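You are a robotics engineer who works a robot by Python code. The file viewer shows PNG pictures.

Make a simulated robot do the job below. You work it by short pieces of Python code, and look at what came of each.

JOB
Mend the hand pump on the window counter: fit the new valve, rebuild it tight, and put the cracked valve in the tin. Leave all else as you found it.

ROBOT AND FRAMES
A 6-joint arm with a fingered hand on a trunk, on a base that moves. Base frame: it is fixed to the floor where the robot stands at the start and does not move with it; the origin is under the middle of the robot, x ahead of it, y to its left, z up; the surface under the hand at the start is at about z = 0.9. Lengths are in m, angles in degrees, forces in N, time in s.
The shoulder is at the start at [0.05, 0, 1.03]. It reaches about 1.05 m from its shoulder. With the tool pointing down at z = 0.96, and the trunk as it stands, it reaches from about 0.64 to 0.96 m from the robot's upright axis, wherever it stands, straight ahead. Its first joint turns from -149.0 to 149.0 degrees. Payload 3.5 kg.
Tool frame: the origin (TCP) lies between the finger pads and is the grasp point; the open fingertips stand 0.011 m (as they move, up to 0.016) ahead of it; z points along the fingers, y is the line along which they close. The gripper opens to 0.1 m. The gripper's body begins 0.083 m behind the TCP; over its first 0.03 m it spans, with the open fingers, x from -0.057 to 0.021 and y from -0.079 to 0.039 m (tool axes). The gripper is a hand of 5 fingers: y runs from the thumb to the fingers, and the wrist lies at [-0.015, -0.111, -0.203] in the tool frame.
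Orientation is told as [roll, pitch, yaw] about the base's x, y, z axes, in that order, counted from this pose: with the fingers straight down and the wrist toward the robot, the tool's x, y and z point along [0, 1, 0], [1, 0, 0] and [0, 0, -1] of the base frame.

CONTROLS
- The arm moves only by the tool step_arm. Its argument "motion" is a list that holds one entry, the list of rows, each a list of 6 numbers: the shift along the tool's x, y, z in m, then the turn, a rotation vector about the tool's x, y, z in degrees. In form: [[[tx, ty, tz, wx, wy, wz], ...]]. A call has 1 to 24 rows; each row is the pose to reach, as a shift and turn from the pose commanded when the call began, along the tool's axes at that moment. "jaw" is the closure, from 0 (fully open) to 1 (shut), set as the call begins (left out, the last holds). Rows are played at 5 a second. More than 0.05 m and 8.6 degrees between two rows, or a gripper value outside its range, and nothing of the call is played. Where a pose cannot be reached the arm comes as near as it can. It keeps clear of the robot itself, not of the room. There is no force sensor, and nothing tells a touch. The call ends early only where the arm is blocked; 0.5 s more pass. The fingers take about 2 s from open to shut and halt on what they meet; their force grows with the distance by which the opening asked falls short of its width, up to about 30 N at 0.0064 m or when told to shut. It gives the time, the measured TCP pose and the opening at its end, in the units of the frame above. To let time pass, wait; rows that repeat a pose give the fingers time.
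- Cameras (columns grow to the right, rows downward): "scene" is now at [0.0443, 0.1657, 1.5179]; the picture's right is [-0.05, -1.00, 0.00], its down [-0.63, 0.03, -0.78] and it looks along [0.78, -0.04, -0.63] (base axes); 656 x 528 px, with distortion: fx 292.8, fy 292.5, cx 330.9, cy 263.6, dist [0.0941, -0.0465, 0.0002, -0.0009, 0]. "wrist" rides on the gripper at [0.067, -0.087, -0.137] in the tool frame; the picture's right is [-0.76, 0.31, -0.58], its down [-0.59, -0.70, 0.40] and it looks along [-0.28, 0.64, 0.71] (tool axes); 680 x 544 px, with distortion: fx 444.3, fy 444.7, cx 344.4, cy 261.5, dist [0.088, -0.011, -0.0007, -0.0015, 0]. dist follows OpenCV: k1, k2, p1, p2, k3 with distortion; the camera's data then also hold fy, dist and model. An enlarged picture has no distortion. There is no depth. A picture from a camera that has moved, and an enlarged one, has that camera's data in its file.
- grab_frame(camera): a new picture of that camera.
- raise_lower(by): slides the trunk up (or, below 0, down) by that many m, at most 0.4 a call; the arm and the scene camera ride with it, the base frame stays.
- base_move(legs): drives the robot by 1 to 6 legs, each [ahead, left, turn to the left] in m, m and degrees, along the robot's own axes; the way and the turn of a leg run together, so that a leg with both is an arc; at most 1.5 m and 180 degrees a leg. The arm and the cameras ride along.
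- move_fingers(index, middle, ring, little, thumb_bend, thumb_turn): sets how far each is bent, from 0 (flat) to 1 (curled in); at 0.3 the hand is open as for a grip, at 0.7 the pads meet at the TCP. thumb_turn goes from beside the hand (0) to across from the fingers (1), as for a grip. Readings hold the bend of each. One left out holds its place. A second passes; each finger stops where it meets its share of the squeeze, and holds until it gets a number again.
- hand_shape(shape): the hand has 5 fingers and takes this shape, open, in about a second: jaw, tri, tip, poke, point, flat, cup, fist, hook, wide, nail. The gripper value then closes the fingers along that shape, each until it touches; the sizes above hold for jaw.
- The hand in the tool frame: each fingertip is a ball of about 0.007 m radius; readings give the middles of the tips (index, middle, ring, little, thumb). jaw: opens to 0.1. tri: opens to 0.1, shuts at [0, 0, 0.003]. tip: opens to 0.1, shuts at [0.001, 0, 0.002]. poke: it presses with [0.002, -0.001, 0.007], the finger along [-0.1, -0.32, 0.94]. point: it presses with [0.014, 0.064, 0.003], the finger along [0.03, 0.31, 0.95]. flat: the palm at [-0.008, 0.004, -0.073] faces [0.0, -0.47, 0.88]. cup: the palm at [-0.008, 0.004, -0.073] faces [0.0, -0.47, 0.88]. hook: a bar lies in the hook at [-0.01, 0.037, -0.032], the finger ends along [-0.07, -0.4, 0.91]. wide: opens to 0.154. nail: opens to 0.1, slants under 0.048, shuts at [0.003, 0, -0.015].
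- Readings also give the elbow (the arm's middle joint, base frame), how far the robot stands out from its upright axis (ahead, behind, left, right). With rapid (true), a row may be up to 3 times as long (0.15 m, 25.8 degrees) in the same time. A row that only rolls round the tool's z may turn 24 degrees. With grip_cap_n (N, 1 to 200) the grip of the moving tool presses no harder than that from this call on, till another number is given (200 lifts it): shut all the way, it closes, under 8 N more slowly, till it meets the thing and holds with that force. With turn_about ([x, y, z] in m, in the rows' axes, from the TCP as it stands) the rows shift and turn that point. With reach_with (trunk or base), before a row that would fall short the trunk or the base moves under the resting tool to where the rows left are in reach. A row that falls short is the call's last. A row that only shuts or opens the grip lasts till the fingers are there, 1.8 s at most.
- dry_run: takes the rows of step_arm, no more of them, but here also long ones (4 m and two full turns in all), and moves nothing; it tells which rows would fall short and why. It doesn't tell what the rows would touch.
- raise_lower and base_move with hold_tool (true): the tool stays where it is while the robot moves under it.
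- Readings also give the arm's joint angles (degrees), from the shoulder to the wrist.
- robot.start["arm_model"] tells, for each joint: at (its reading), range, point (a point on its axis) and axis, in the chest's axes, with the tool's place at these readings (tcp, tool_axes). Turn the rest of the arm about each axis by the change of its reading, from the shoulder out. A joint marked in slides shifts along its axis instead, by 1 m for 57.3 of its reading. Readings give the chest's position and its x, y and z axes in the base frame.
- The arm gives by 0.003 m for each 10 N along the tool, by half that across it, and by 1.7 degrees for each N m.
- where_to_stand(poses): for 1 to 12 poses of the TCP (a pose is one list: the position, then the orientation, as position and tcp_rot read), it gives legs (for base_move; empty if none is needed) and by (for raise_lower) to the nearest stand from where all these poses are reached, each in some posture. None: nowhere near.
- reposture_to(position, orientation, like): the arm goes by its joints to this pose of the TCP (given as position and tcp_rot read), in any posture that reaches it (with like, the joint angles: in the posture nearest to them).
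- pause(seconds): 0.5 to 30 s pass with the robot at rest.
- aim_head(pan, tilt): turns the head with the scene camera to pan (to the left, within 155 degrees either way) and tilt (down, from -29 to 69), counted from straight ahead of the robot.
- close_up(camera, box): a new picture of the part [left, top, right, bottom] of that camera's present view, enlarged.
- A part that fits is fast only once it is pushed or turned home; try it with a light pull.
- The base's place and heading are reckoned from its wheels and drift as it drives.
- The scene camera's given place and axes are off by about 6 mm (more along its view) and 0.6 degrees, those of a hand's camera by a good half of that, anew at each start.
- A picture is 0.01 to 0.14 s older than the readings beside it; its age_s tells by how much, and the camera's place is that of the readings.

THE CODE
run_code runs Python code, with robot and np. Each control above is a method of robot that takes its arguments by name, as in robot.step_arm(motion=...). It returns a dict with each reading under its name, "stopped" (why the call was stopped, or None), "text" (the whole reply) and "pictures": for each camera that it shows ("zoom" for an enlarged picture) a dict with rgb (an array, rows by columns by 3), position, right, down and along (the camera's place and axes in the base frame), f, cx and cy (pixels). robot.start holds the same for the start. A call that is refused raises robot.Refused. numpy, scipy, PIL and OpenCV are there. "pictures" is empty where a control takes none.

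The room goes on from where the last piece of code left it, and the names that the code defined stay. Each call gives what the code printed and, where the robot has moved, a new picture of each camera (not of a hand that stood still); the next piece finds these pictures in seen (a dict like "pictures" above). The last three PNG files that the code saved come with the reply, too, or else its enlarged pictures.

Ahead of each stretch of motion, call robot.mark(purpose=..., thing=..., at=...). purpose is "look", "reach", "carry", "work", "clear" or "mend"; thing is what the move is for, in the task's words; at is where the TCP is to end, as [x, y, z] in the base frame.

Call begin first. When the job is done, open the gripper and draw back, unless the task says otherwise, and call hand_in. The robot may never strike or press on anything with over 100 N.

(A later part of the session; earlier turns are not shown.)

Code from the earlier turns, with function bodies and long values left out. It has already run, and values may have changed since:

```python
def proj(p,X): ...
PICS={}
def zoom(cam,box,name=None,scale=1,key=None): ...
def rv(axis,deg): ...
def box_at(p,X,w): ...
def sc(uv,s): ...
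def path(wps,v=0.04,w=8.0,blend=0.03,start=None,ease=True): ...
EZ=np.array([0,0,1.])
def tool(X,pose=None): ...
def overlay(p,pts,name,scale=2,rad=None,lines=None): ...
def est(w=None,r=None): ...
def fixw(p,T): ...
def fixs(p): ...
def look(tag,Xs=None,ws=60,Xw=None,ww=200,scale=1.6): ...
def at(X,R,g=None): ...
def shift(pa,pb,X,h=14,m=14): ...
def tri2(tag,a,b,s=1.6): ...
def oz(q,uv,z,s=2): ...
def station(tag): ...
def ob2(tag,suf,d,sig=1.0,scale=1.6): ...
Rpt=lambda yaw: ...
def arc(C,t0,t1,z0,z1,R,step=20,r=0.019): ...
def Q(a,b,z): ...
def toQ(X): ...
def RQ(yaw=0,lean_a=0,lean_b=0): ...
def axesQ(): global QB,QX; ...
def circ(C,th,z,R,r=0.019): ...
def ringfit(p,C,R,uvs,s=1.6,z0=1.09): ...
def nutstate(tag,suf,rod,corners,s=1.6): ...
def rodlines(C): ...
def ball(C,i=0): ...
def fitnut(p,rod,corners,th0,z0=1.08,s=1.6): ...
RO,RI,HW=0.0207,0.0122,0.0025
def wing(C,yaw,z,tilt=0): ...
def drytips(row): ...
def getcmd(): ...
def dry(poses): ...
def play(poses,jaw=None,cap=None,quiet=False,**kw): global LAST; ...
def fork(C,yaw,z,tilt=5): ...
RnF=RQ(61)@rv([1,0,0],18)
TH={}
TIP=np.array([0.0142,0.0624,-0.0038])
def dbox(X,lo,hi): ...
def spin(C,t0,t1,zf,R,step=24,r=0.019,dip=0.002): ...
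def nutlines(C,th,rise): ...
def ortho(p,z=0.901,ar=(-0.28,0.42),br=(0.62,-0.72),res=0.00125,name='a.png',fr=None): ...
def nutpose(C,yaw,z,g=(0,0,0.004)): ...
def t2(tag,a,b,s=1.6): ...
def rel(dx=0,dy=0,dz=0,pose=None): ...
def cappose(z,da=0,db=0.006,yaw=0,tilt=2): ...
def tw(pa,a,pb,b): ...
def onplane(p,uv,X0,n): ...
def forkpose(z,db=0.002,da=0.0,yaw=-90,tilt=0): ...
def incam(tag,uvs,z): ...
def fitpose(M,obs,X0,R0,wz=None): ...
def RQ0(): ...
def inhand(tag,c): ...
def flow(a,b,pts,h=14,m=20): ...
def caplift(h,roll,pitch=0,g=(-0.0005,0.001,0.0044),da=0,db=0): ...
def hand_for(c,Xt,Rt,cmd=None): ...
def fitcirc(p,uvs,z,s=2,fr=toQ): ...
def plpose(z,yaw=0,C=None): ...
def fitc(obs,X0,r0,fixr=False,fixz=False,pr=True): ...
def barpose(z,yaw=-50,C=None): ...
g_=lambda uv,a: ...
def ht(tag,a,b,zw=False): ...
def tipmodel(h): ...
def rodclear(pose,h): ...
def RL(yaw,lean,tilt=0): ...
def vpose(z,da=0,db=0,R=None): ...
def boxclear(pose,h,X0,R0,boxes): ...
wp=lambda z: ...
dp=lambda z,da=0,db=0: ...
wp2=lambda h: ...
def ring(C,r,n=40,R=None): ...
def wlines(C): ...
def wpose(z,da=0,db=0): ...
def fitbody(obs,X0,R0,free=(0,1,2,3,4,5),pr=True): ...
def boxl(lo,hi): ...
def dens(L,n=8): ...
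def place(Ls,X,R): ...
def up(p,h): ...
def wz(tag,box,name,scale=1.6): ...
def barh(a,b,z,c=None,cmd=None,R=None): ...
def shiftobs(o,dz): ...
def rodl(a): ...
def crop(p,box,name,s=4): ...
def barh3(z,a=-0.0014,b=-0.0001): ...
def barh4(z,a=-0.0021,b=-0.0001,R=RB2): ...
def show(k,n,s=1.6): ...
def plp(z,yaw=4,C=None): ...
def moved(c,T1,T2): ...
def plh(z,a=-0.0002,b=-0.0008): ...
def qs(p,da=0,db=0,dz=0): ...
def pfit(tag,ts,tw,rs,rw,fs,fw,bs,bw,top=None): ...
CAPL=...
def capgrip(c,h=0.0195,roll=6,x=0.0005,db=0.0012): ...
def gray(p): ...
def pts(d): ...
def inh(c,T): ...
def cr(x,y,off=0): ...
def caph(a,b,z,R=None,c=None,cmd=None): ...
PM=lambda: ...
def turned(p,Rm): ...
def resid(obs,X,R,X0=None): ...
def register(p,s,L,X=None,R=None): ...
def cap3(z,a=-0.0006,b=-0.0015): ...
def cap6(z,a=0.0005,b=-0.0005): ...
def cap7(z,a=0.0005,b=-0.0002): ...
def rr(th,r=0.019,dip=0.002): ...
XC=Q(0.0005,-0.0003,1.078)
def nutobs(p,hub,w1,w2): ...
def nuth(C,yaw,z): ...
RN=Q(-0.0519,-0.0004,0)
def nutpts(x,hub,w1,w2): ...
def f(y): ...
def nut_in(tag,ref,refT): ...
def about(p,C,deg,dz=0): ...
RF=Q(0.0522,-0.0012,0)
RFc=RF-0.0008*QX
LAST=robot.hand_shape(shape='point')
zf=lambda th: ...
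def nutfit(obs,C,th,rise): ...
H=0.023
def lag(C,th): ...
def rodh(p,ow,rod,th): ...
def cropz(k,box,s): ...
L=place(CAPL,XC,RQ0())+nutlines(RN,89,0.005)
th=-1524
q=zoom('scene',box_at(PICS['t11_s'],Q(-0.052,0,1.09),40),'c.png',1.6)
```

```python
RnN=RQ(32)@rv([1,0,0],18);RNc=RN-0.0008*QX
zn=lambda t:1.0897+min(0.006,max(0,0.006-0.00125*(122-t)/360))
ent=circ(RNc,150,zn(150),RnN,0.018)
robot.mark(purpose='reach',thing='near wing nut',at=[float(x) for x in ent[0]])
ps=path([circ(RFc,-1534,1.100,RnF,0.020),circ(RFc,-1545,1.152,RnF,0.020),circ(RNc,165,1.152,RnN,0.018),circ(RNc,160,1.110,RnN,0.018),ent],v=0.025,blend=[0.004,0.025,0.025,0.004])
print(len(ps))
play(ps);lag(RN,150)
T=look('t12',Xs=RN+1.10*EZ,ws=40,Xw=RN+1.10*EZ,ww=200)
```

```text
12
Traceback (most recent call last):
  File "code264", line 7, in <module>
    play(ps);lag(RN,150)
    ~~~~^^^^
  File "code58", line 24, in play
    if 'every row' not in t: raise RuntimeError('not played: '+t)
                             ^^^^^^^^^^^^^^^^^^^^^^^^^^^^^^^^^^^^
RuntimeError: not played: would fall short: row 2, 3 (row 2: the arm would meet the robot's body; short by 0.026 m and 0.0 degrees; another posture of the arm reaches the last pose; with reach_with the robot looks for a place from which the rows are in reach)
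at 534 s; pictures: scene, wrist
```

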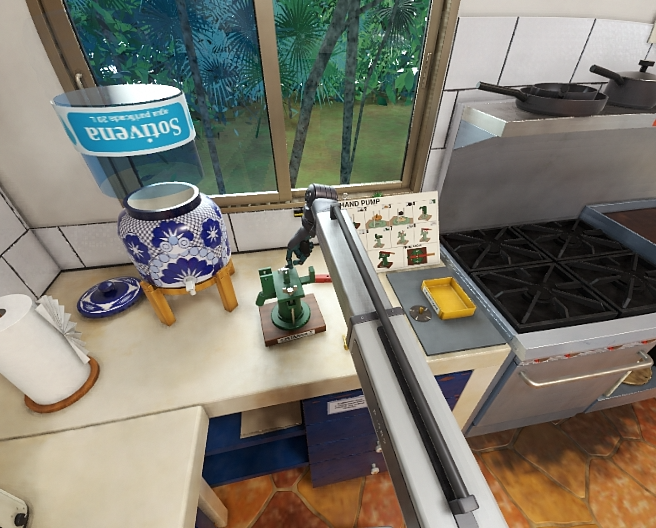

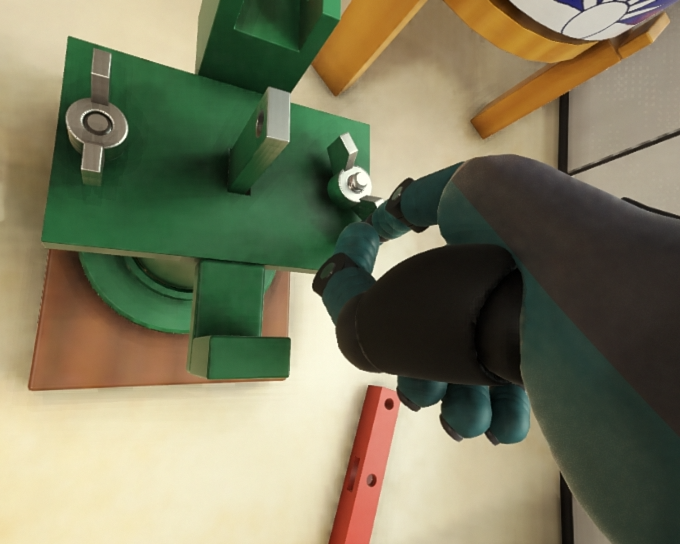

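```python
def Rn_(y,t=18): return RQ(y)@rv([1,0,0],t)
for y1,y2 in ((60,55),(59,50),(58,45)):
    ps=path([circ(RFc,-1534,1.100,Rn_(y1),0.020),circ(RFc,-1545,1.152,Rn_(y2),0.020),circ(RNc,165,1.152,RnN,0.018),circ(RNc,160,1.110,RnN,0.018),ent],v=0.025,blend=[0.004,0.025,0.025,0.004])
    t=dry(ps);print(y1,y2,len(ps),t[:150])
    if 'every row' in t:
        print(min(dbox(toQ(tool(X,pp)),np.array([-.006,-.010,1.0]),np.array([.005,.010,1.134])) for X in list(TH.values())+[TIP] for pp in ps));break
```

```text
60 55 12 would fall short: row 1, 2 (row 1: the arm would meet the robot's body; short by 0.009 m and 1.0 degrees; another posture of the arm reaches the last 
59 50 12 would fall short: row 1 (row 1: the arm would meet the robot's body; short by 0.006 m and 0.0 degrees; another posture of the arm reaches the last pos
58 45 11 every row is in reach
0.01800025752754563
at 534 s; pictures: scene, wrist
```

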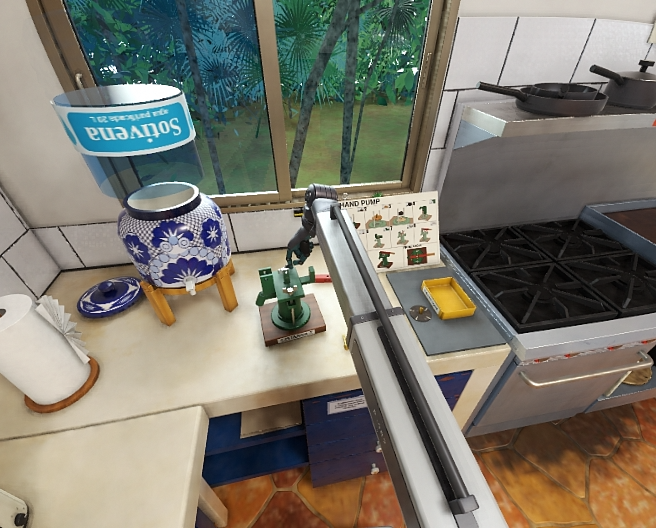

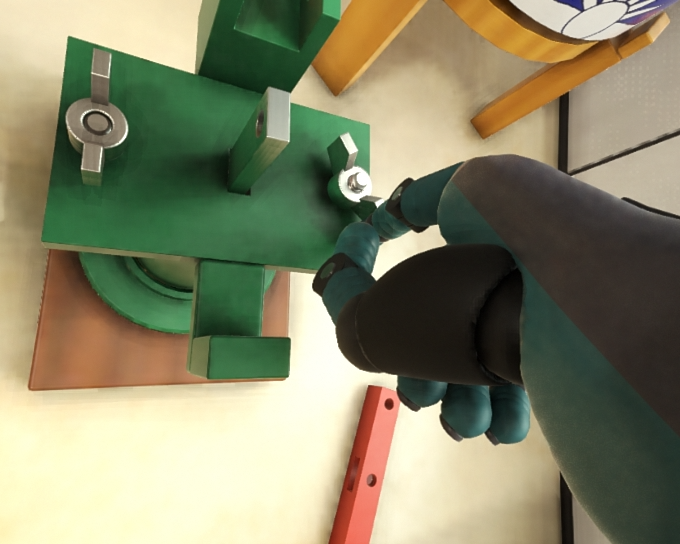

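```python
robot.mark(purpose='reach',thing='near wing nut',at=[float(x) for x in ent[0]])
play(ps);lag(RN,150)
T=look('t12',Xs=RN+1.10*EZ,ws=40,Xw=RN+1.10*EZ,ww=200)
```

```text
t 536.4 pump [-0.0859 -0.0575  1.111 ] rpy [0.0, 18.2, 47.1] err mm(pump axes) [-2.   1.  -0.4] rot err [-0.1  0.1  0.2] gap 0.0931 stopped None
  cmd 150 lag 1 r 0.0209 z 1.0956 tip [-0.3 -0.1 -0.5] arm [ 2.  -0.7  0.6]
est-cmd mm [-1.5  0.1 -0.5] deg [-0.09  0.12  0.26] scene cam [0.0731 0.2775 1.6872]
at 536 s; pictures: scene, wrist, a.png, b.png
```

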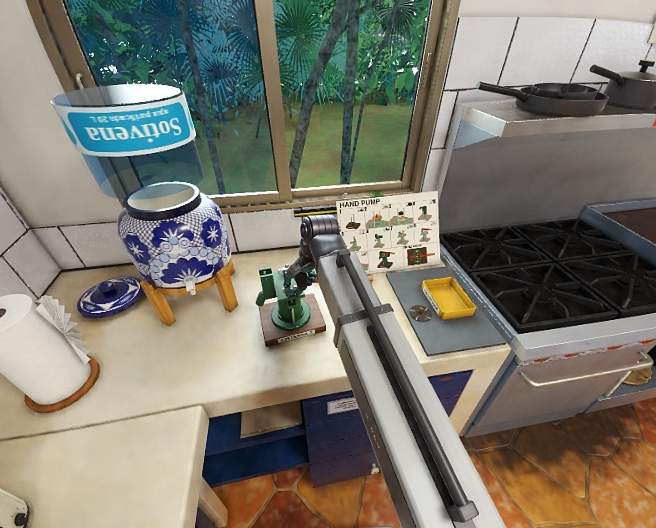

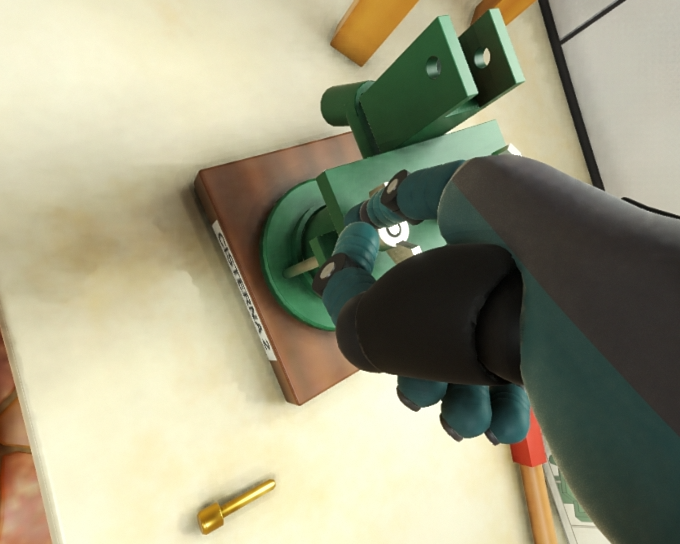

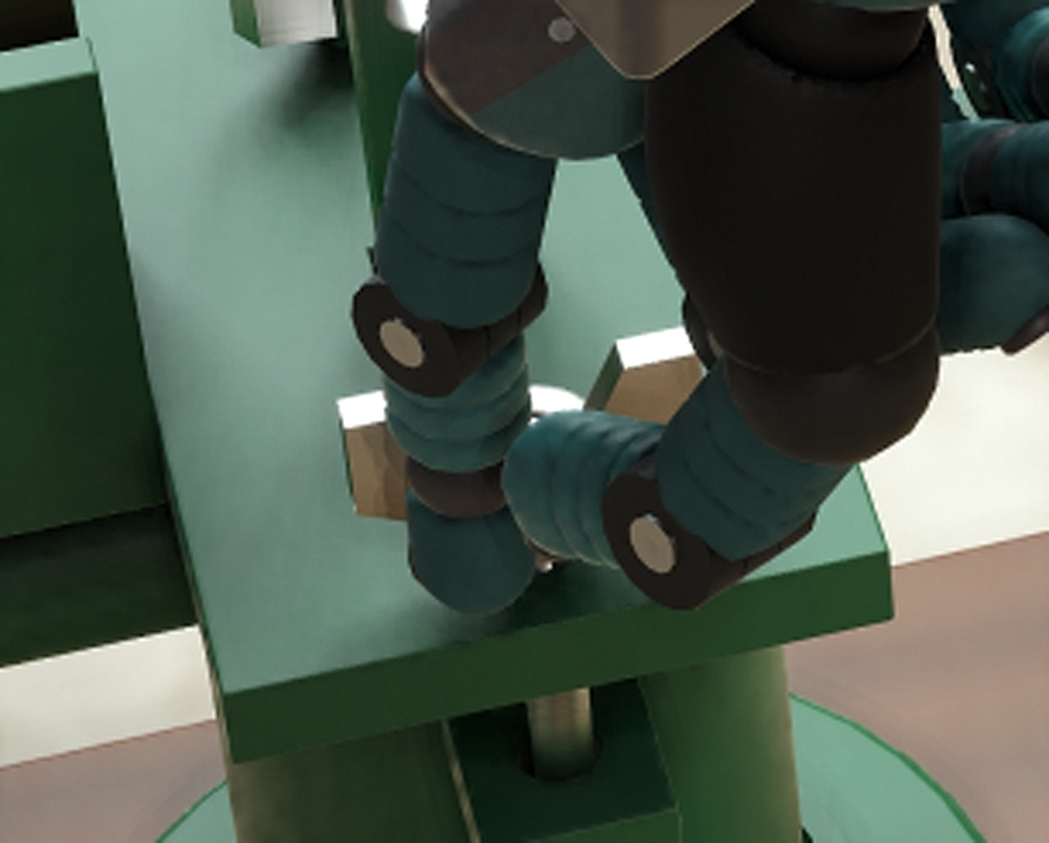

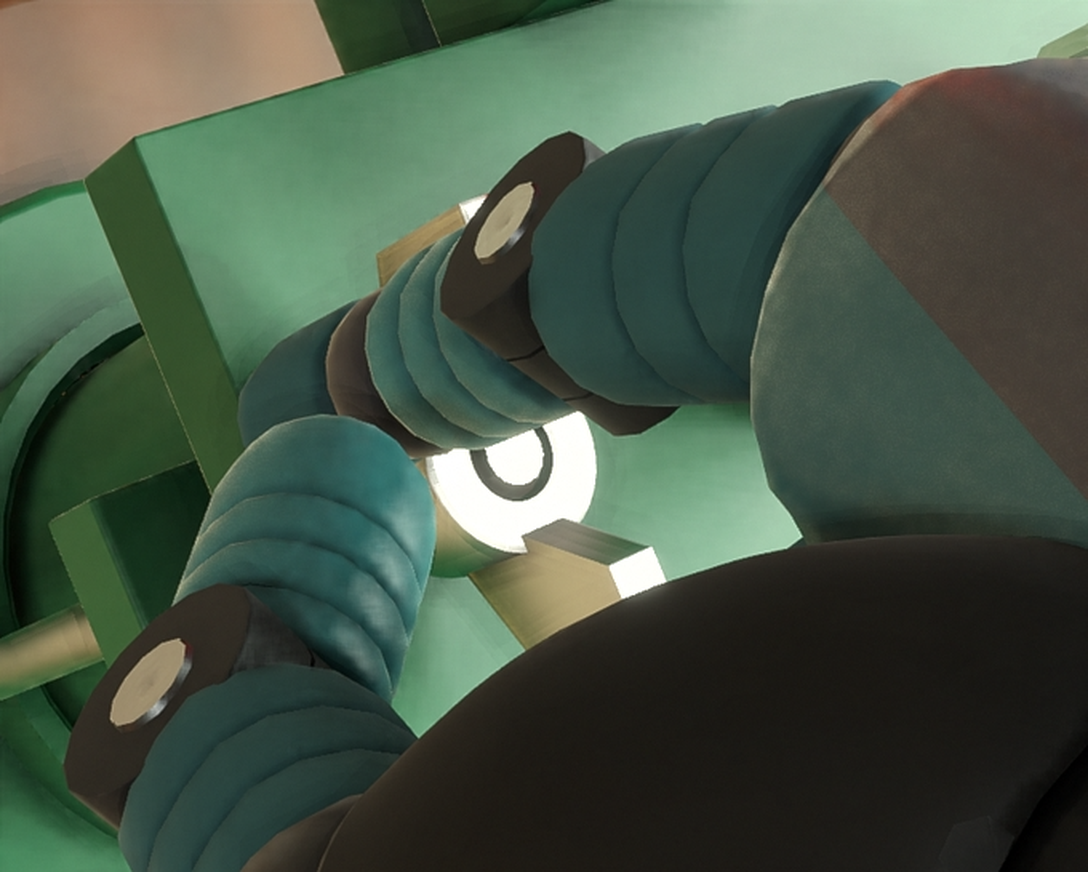

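```python
zn=lambda t:1.0897+min(0.005,max(0,0.005-0.00125*(122-t)/360))
RNc=RN-0.0005*QX
robot.mark(purpose='work',thing='near wing nut',at=[float(x) for x in circ(RNc,-1500,1.0897,RnN,0.017)[0]])
ps=spin(RNc,150,-1146,zn,RnN,r=0.0170,dip=0.0005)
print(len(ps))
play(ps);th=-1146;lag(RN,th)
T=look('t13',Xs=RN+1.10*EZ,ws=40,Xw=RN+1.10*EZ,ww=200)
overlay(PICS['t13_sz'],[],'c.png',1.6,lines=nutlines(RN,-1179,0.0006))
```

```text
54
t 549.5 pump [-0.0586 -0.0779  1.1058] rpy [0.0, 18.0, 46.8] err mm(pump axes) [-0.7  1.7 -0.2] rot err [ 0. -0. -0.] gap 0.0 stopped None
  cmd -1146 lag 9 r 0.0156 z 1.0905 tip [-0.7  2.2 -1.1] arm [ 1.8  0.6 -0. ]
est-cmd mm [0.2 1.4 0.3] deg [ 0.02  0.02 -0.09] scene cam [0.0734 0.2778 1.6872]
at 550 s; pictures: scene, wrist, a.png, b.png, c.png
```

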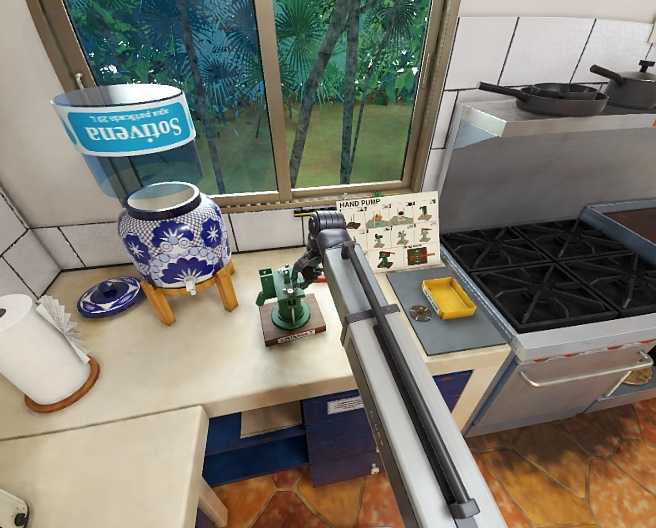

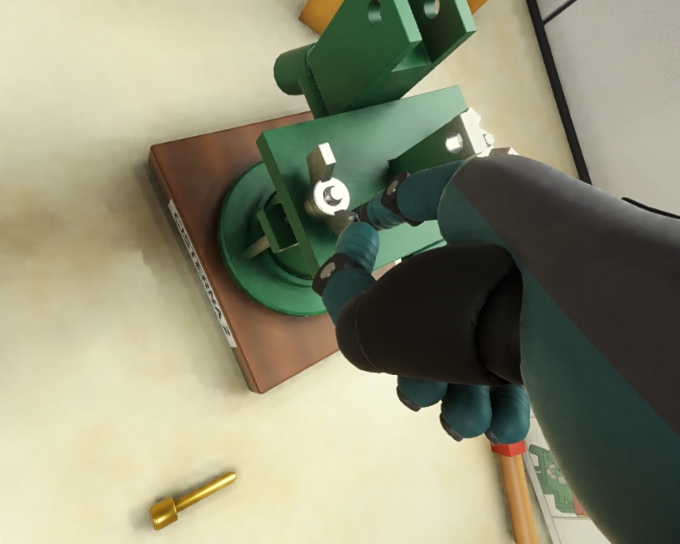

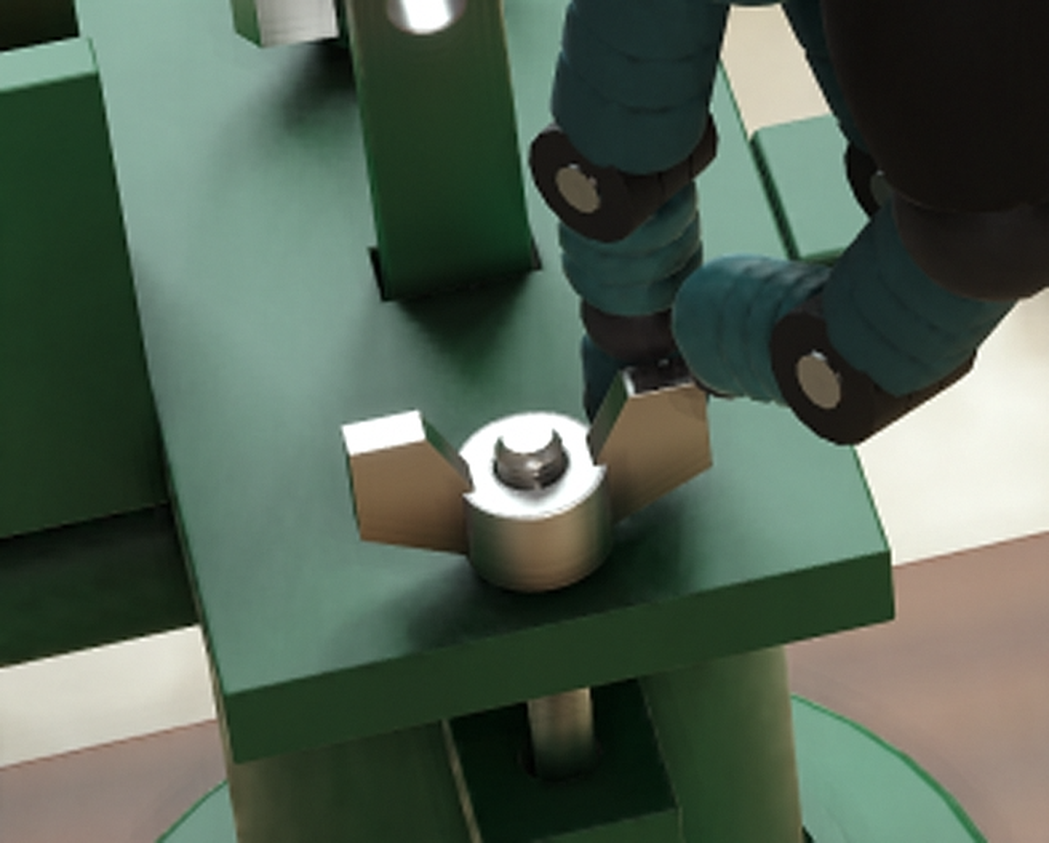

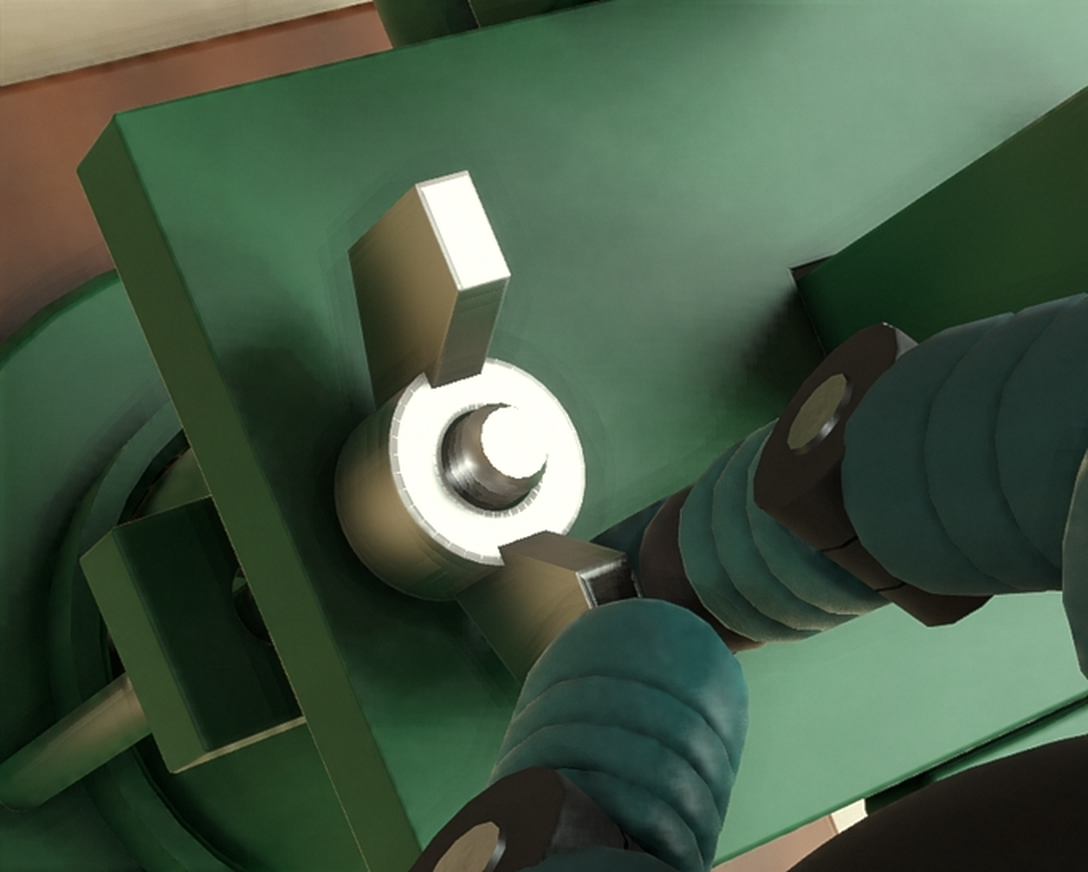

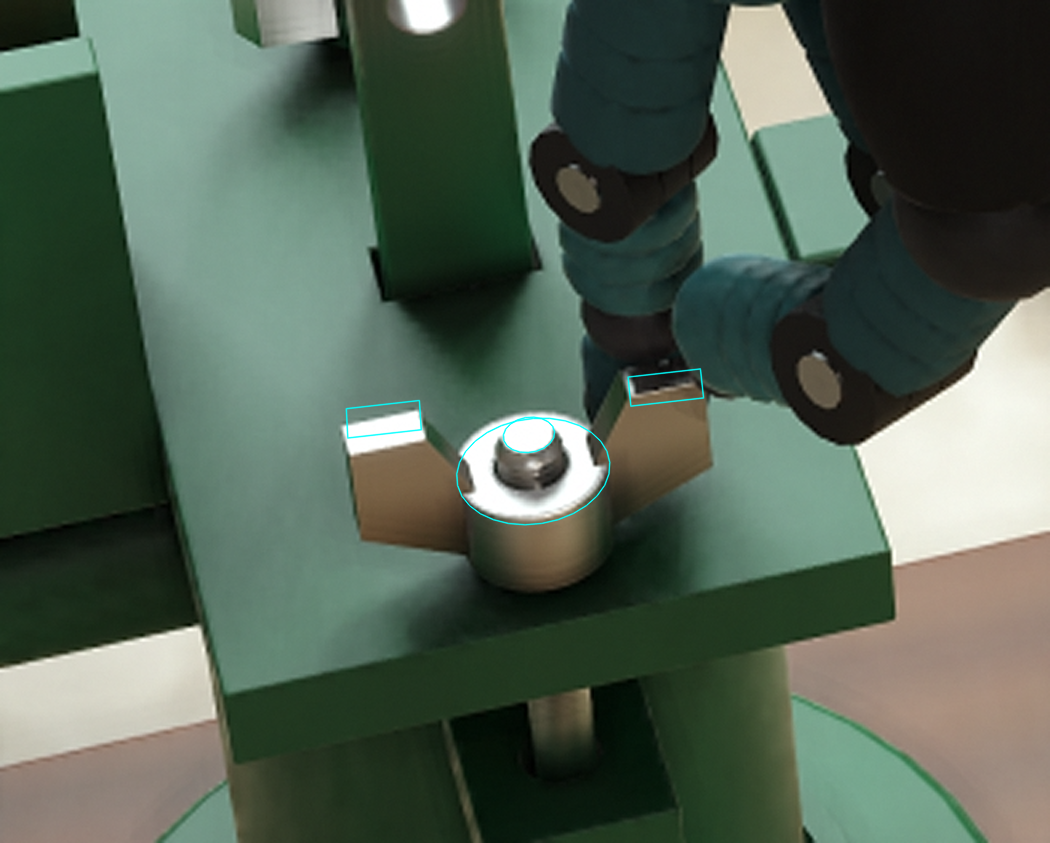

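```python
def rodh(p,ow,rod,th,C=RF):
    X,R=fitbody([(p,1.6,ow)],C+1.078*EZ,rv(EZ,th)@RQ0(),(0,1,2,5))[:2]
    hs=np.linspace(0.005,0.03,501);uv=proj(p,X+hs[:,None]*EZ);t=np.array(sc(rod,1.6));d=np.linalg.norm(uv-t,axis=1);i=d.argmin()
    print('rod top below wing top mm',round(1000*(H-hs[i]),2),'res px',d[i].round(1))
rodh(PICS['t13_wz'],[('p',(RO,HW,H),(416,184)),('p',(RO,-HW,H),(467,171)),('p',(RI,-HW,H),(511,276)),('p',(RI,HW,H),(459,290)),('p',(-RI,HW,H),(577,574)),('p',(-RI,-HW,H),(628,556))],(514,441),90,RN)
rodh(PICS['t11_wz'],[('p',(RO,HW,H),(392,208)),('p',(RO,-HW,H),(438,191)),('p',(RI,-HW,H),(489,289)),('p',(RI,HW,H),(444,308)),('p',(-RI,HW,H),(582,570)),('p',(-RI,-HW,H),(624,546))],(513,443),125,RF)
```

```text
Q [-0.0529 -0.0001  1.0788] P [-0.0301 -0.0151  1.0788] rot about a,b,z (Q) [ 0.    0.   89.14] res mm max/rms 0.33 0.14
rod top below wing top mm 5.1 res px 1.2
Q [ 0.0517 -0.0008  1.0766] P [ 0.0735 -0.0014  1.0766] rot about a,b,z (Q) [  0.     0.   122.21] res mm max/rms 0.36 0.16
rod top below wing top mm 3.7 res px 0.4
at 550 s; pictures: none, as the robot has not moved
```

```python
play(spin(RNc,th,-1506,lambda t:1.0899,RnN,r=0.0170,dip=0.0005),quiet=True);th=-1506;lag(RN,th)
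for t1 in (-1536,-1560,-1580,-1598,-1616,-1634):
    play(spin(RNc,th,t1,lambda t:1.0897,RnN,step=12,r=0.0162,dip=0.0),quiet=True);th=t1
    l=lag(RN,th)
    if l>19 or np.linalg.norm((np.array(LAST['fingertips'][0])-TIP)[:2])>0.004: break
T=look('t14',Xs=RN+1.10*EZ,ws=40,Xw=RN+1.10*EZ,ww=200)
```

```text
cmd -1506 lag 8 r 0.0181 z 1.0901 tip [-2.1  1.9 -1.3] arm [0.6 0.8 0.2]
  cmd -1536 lag -5 r 0.0180 z 1.0898 tip [-0.5 -1.6  0.7] arm [ 0.1 -0.3 -0.1]
  cmd -1560 lag 6 r 0.0176 z 1.0886 tip [ 0.  -0.3  1. ] arm [-2.1  0.7  0.2]
  cmd -1580 lag 8 r 0.0194 z 1.0894 tip [-1.6 -2.1  1. ] arm [-1.3  0.1 -0.3]
  cmd -1598 lag 6 r 0.0189 z 1.0877 tip [-0.5 -2.2  2.2] arm [-0.7  0.4  0.3]
  cmd -1616 lag 7 r 0.0192 z 1.0879 tip [-0.5 -1.   1.2] arm [-0.1 -1.6  1. ]
  cmd -1634 lag 13 r 0.0166 z 1.0879 tip [-0.5 -1.   1.2] arm [-1.7 -0.7  0.8]
est-cmd mm [ 0.1 -2.9 -0.3] deg [-0.33  0.14 -0.4 ] scene cam [0.0729 0.2766 1.6873]
at 559 s; pictures: scene, wrist, a.png, b.png
```

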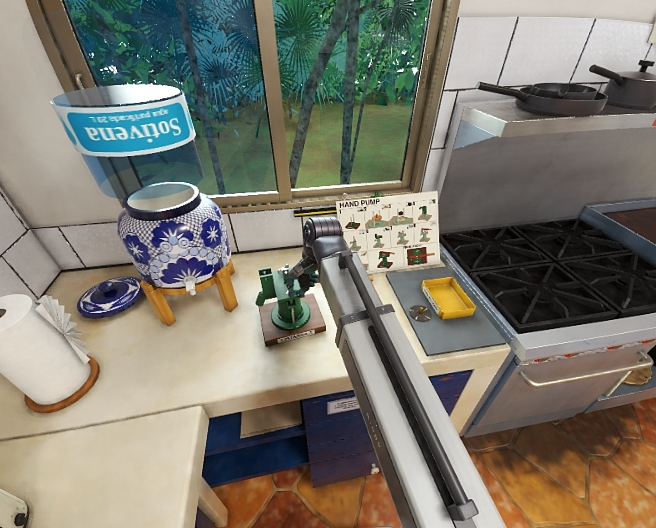

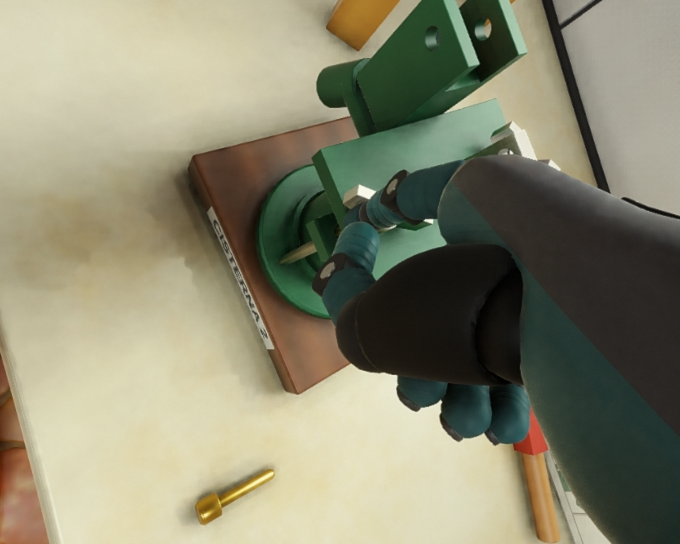

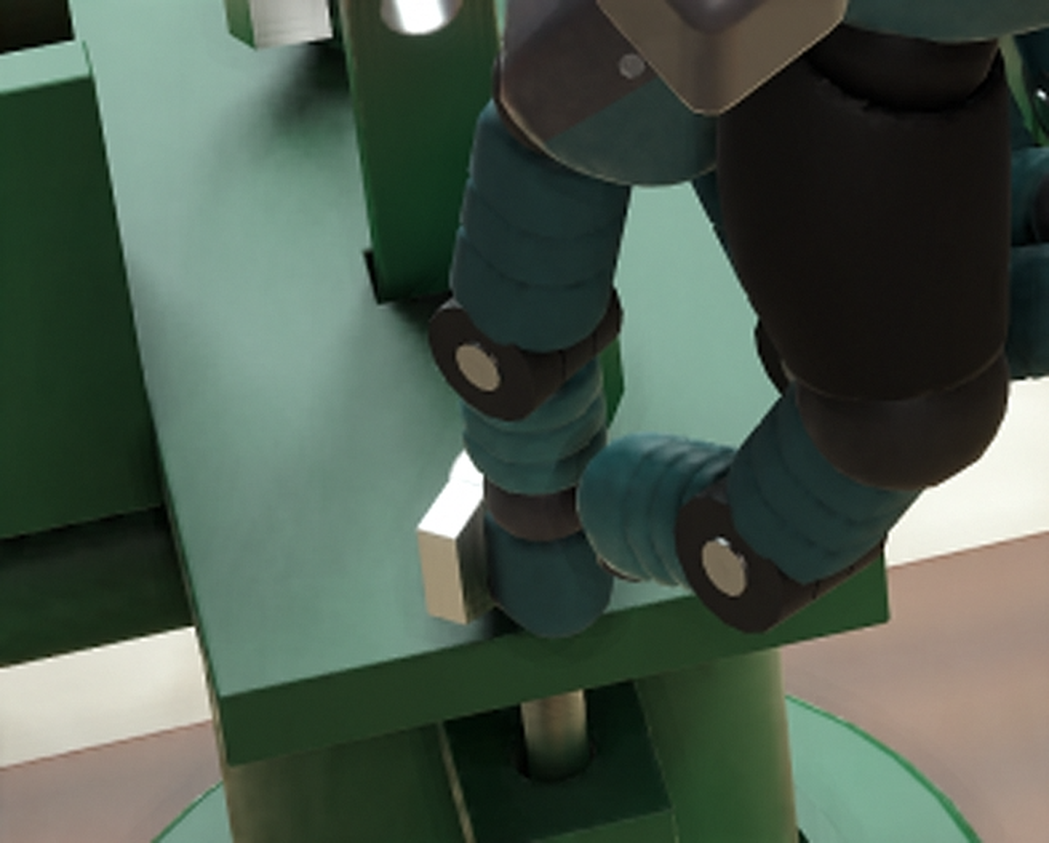

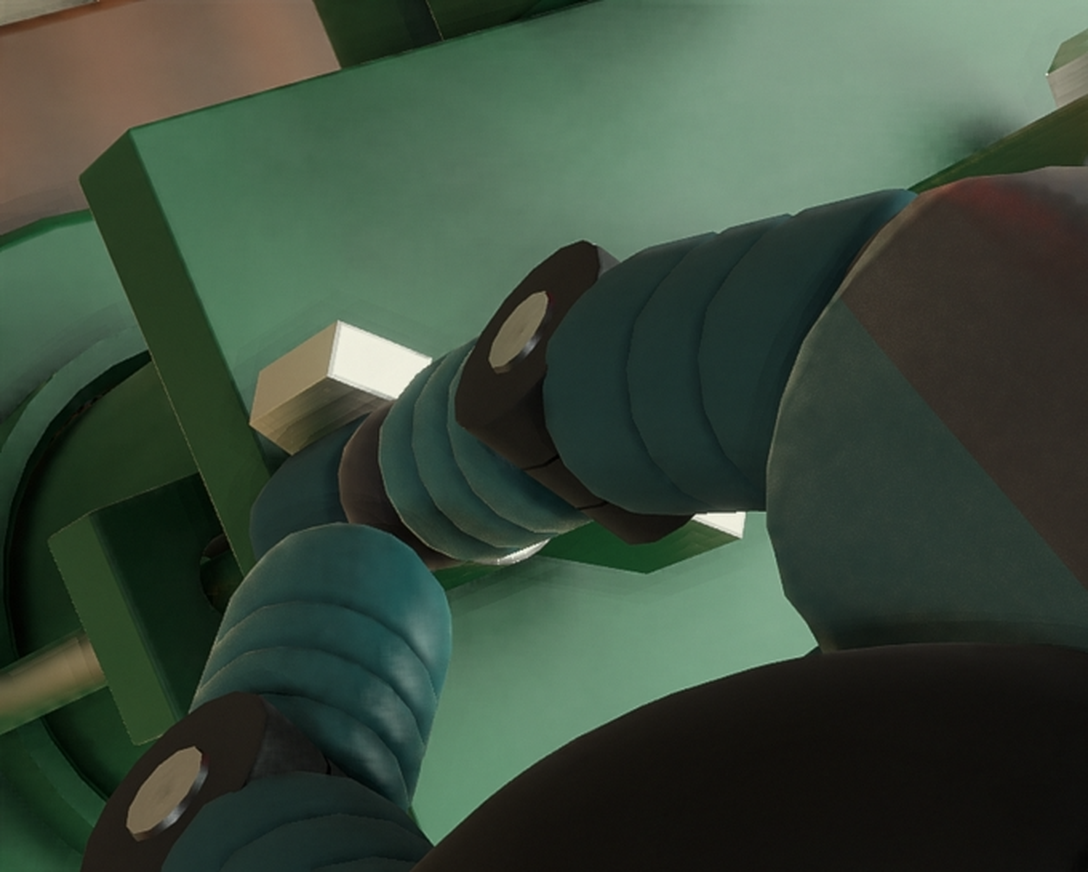

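```python
for t1 in (-1652,-1670,-1688,-1706,-1724):
    play(spin(RNc,th,t1,lambda t:1.0899,RnN,step=12,r=0.0162,dip=0.0),quiet=True);th=t1
    l=lag(RN,th)
    if l>21 or np.linalg.norm((np.array(LAST['fingertips'][0])-TIP)[:2])>0.004: break
T=look('t15',Xs=RN+1.10*EZ,ws=40,Xw=RN+1.10*EZ,ww=200)
```

```text
cmd -1652 lag 20 r 0.0180 z 1.0889 tip [-1.  -2.3  0.6] arm [-0.9 -2.7  1.6]
  cmd -1670 lag 32 r 0.0162 z 1.0880 tip [-1.2 -3.3  2.5] arm [-2.1 -3.5  1.3]
est-cmd mm [-1.6 -4.6  0.5] deg [-0.32  0.12 -0.45] scene cam [0.0724 0.2758 1.6874]
at 561 s; pictures: scene, wrist, a.png, b.png
```

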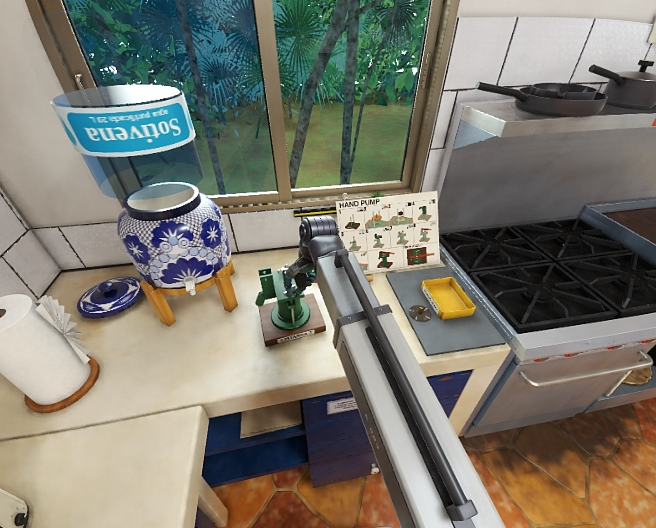

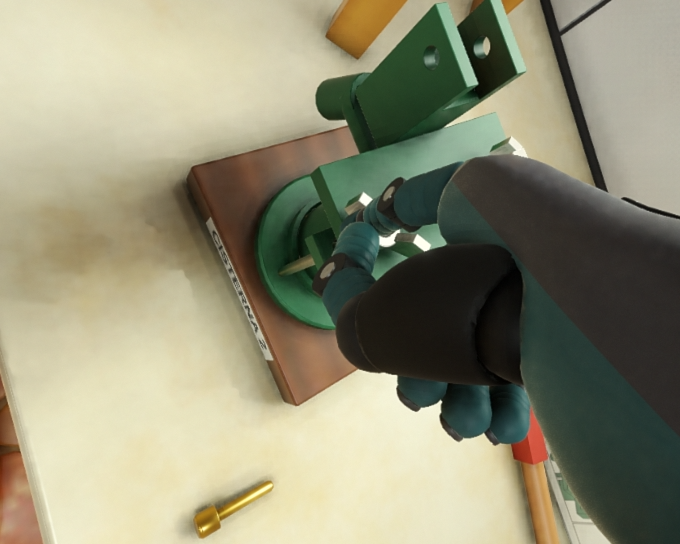

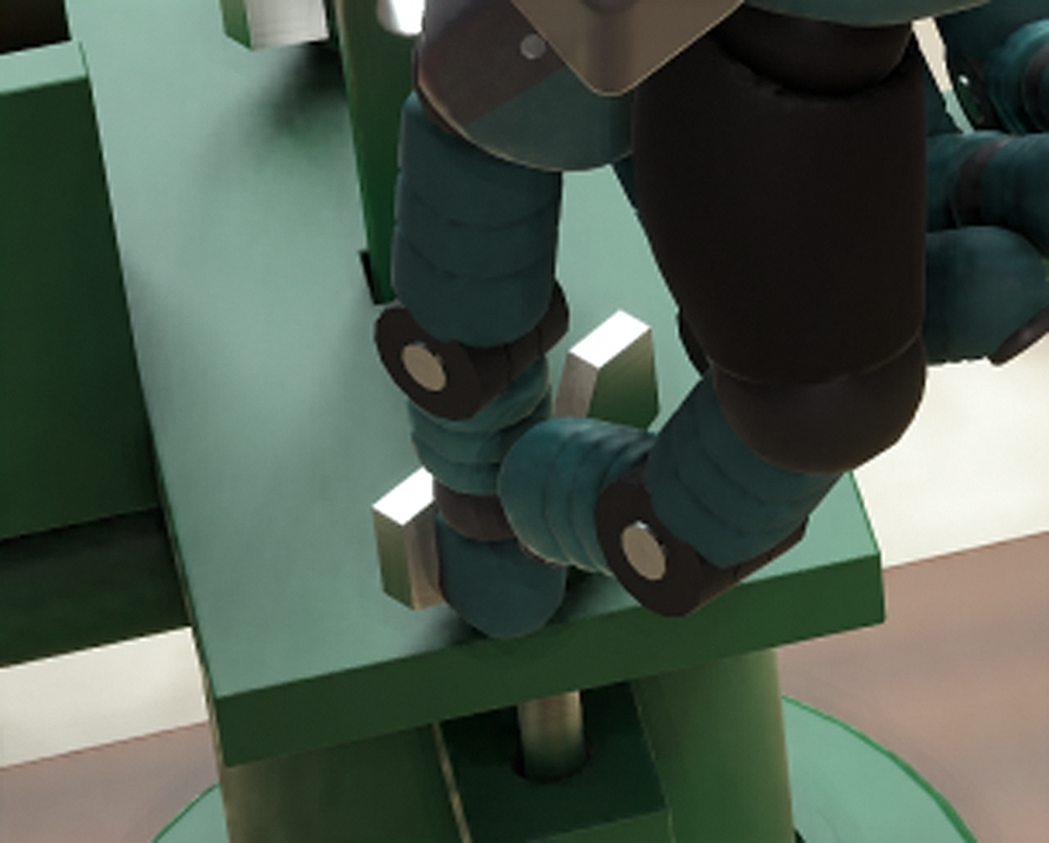

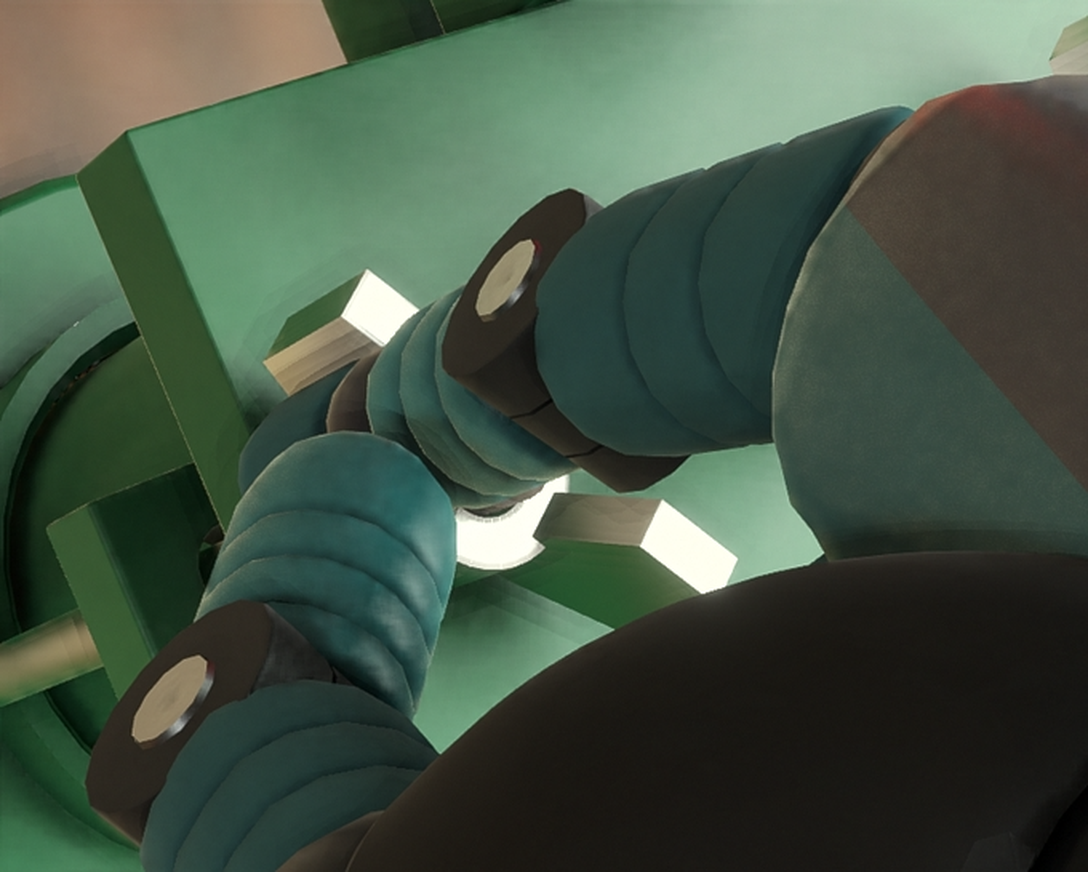

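```python
print([k for k in PICS if k.startswith('n1') or k.startswith('n0')])
show('n1g_wz','a.png');show('r2_top','b.png');show('n1i_wz','c.png')
```

```text
['n1_s', 'n1_w', 'n1_sz', 'n1_wz', 'n1b_s', 'n1b_w', 'n1b_sz', 'n1b_wz', 'n1c_s', 'n1c_w', 'n1c_sz', 'n1c_wz', 'n1d_s', 'n1d_w', 'n1d_sz', 'n1d_wz', 'n1e_s', 'n1e_w', 'n1e_sz', 'n1e_wz', 'n1f_s', 'n1f_w', 'n1f_sz', 'n1f_wz', 'n1g_s', 'n1g_w', 'n1g_sz', 'n1g_wz', 'n1h_s', 'n1h_w', 'n1h_wz', 'n1i_s', 'n1i_w', 'n1i_sz', 'n1i_wz', 'n1j_s', 'n1j_w', 'n1j_sz', 'n1j_wz', 'n1k_s', 'n1k_w', 'n1k_sz', 'n1k_wz', 'n1l_s', 'n1l_w', 'n1l_sz', 'n1l_wz', 'n1m_s', 'n1m_w', 'n1m_sz', 'n1m_wz', 'n1n_s', 'n1n_w', 'n1n_wz', 'n1o_s', 'n1o_w', 'n1o_sz', 'n1o_wz', 'n1p_s', 'n1p_w', 'n1p_sz', 'n1p_wz', 'n1q_s', 'n1q_w', 'n1q_sz', 'n1q_wz', 'n1r_s', 'n1r_w', 'n1r_sz', 'n1r_wz', 'n1s_s', 'n1s_w', 'n1s_sz', 'n1s_wz', 'n1t_s', 'n1t_w', 'n1t_sz', 'n1t_wz', 'n1u_s', 'n1u_w', 'n1u_sz', 'n1u_wz', 'n1v_s', 'n1v_w', 'n1v_sz', 'n1v_wz', 'n1w_s', 'n1w_w', 'n1w_sz', 'n1w_wz', 'n1x_s', 'n1x_w', 'n1x_sz', 'n1x_wz', 'n1y_s', 'n1y_w', 'n1y_sz', 'n1y_wz', 'n1z_s', 'n1z_w', 'n1z_sz', 'n1z_wz', 'n1zz_s', 'n1zz_w', 'n1zz_wz', 'n0_s', 'n0_w', 'n0_sz', 'n0_wz']
at 561 s; pictures: a.png, b.png, c.png
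```

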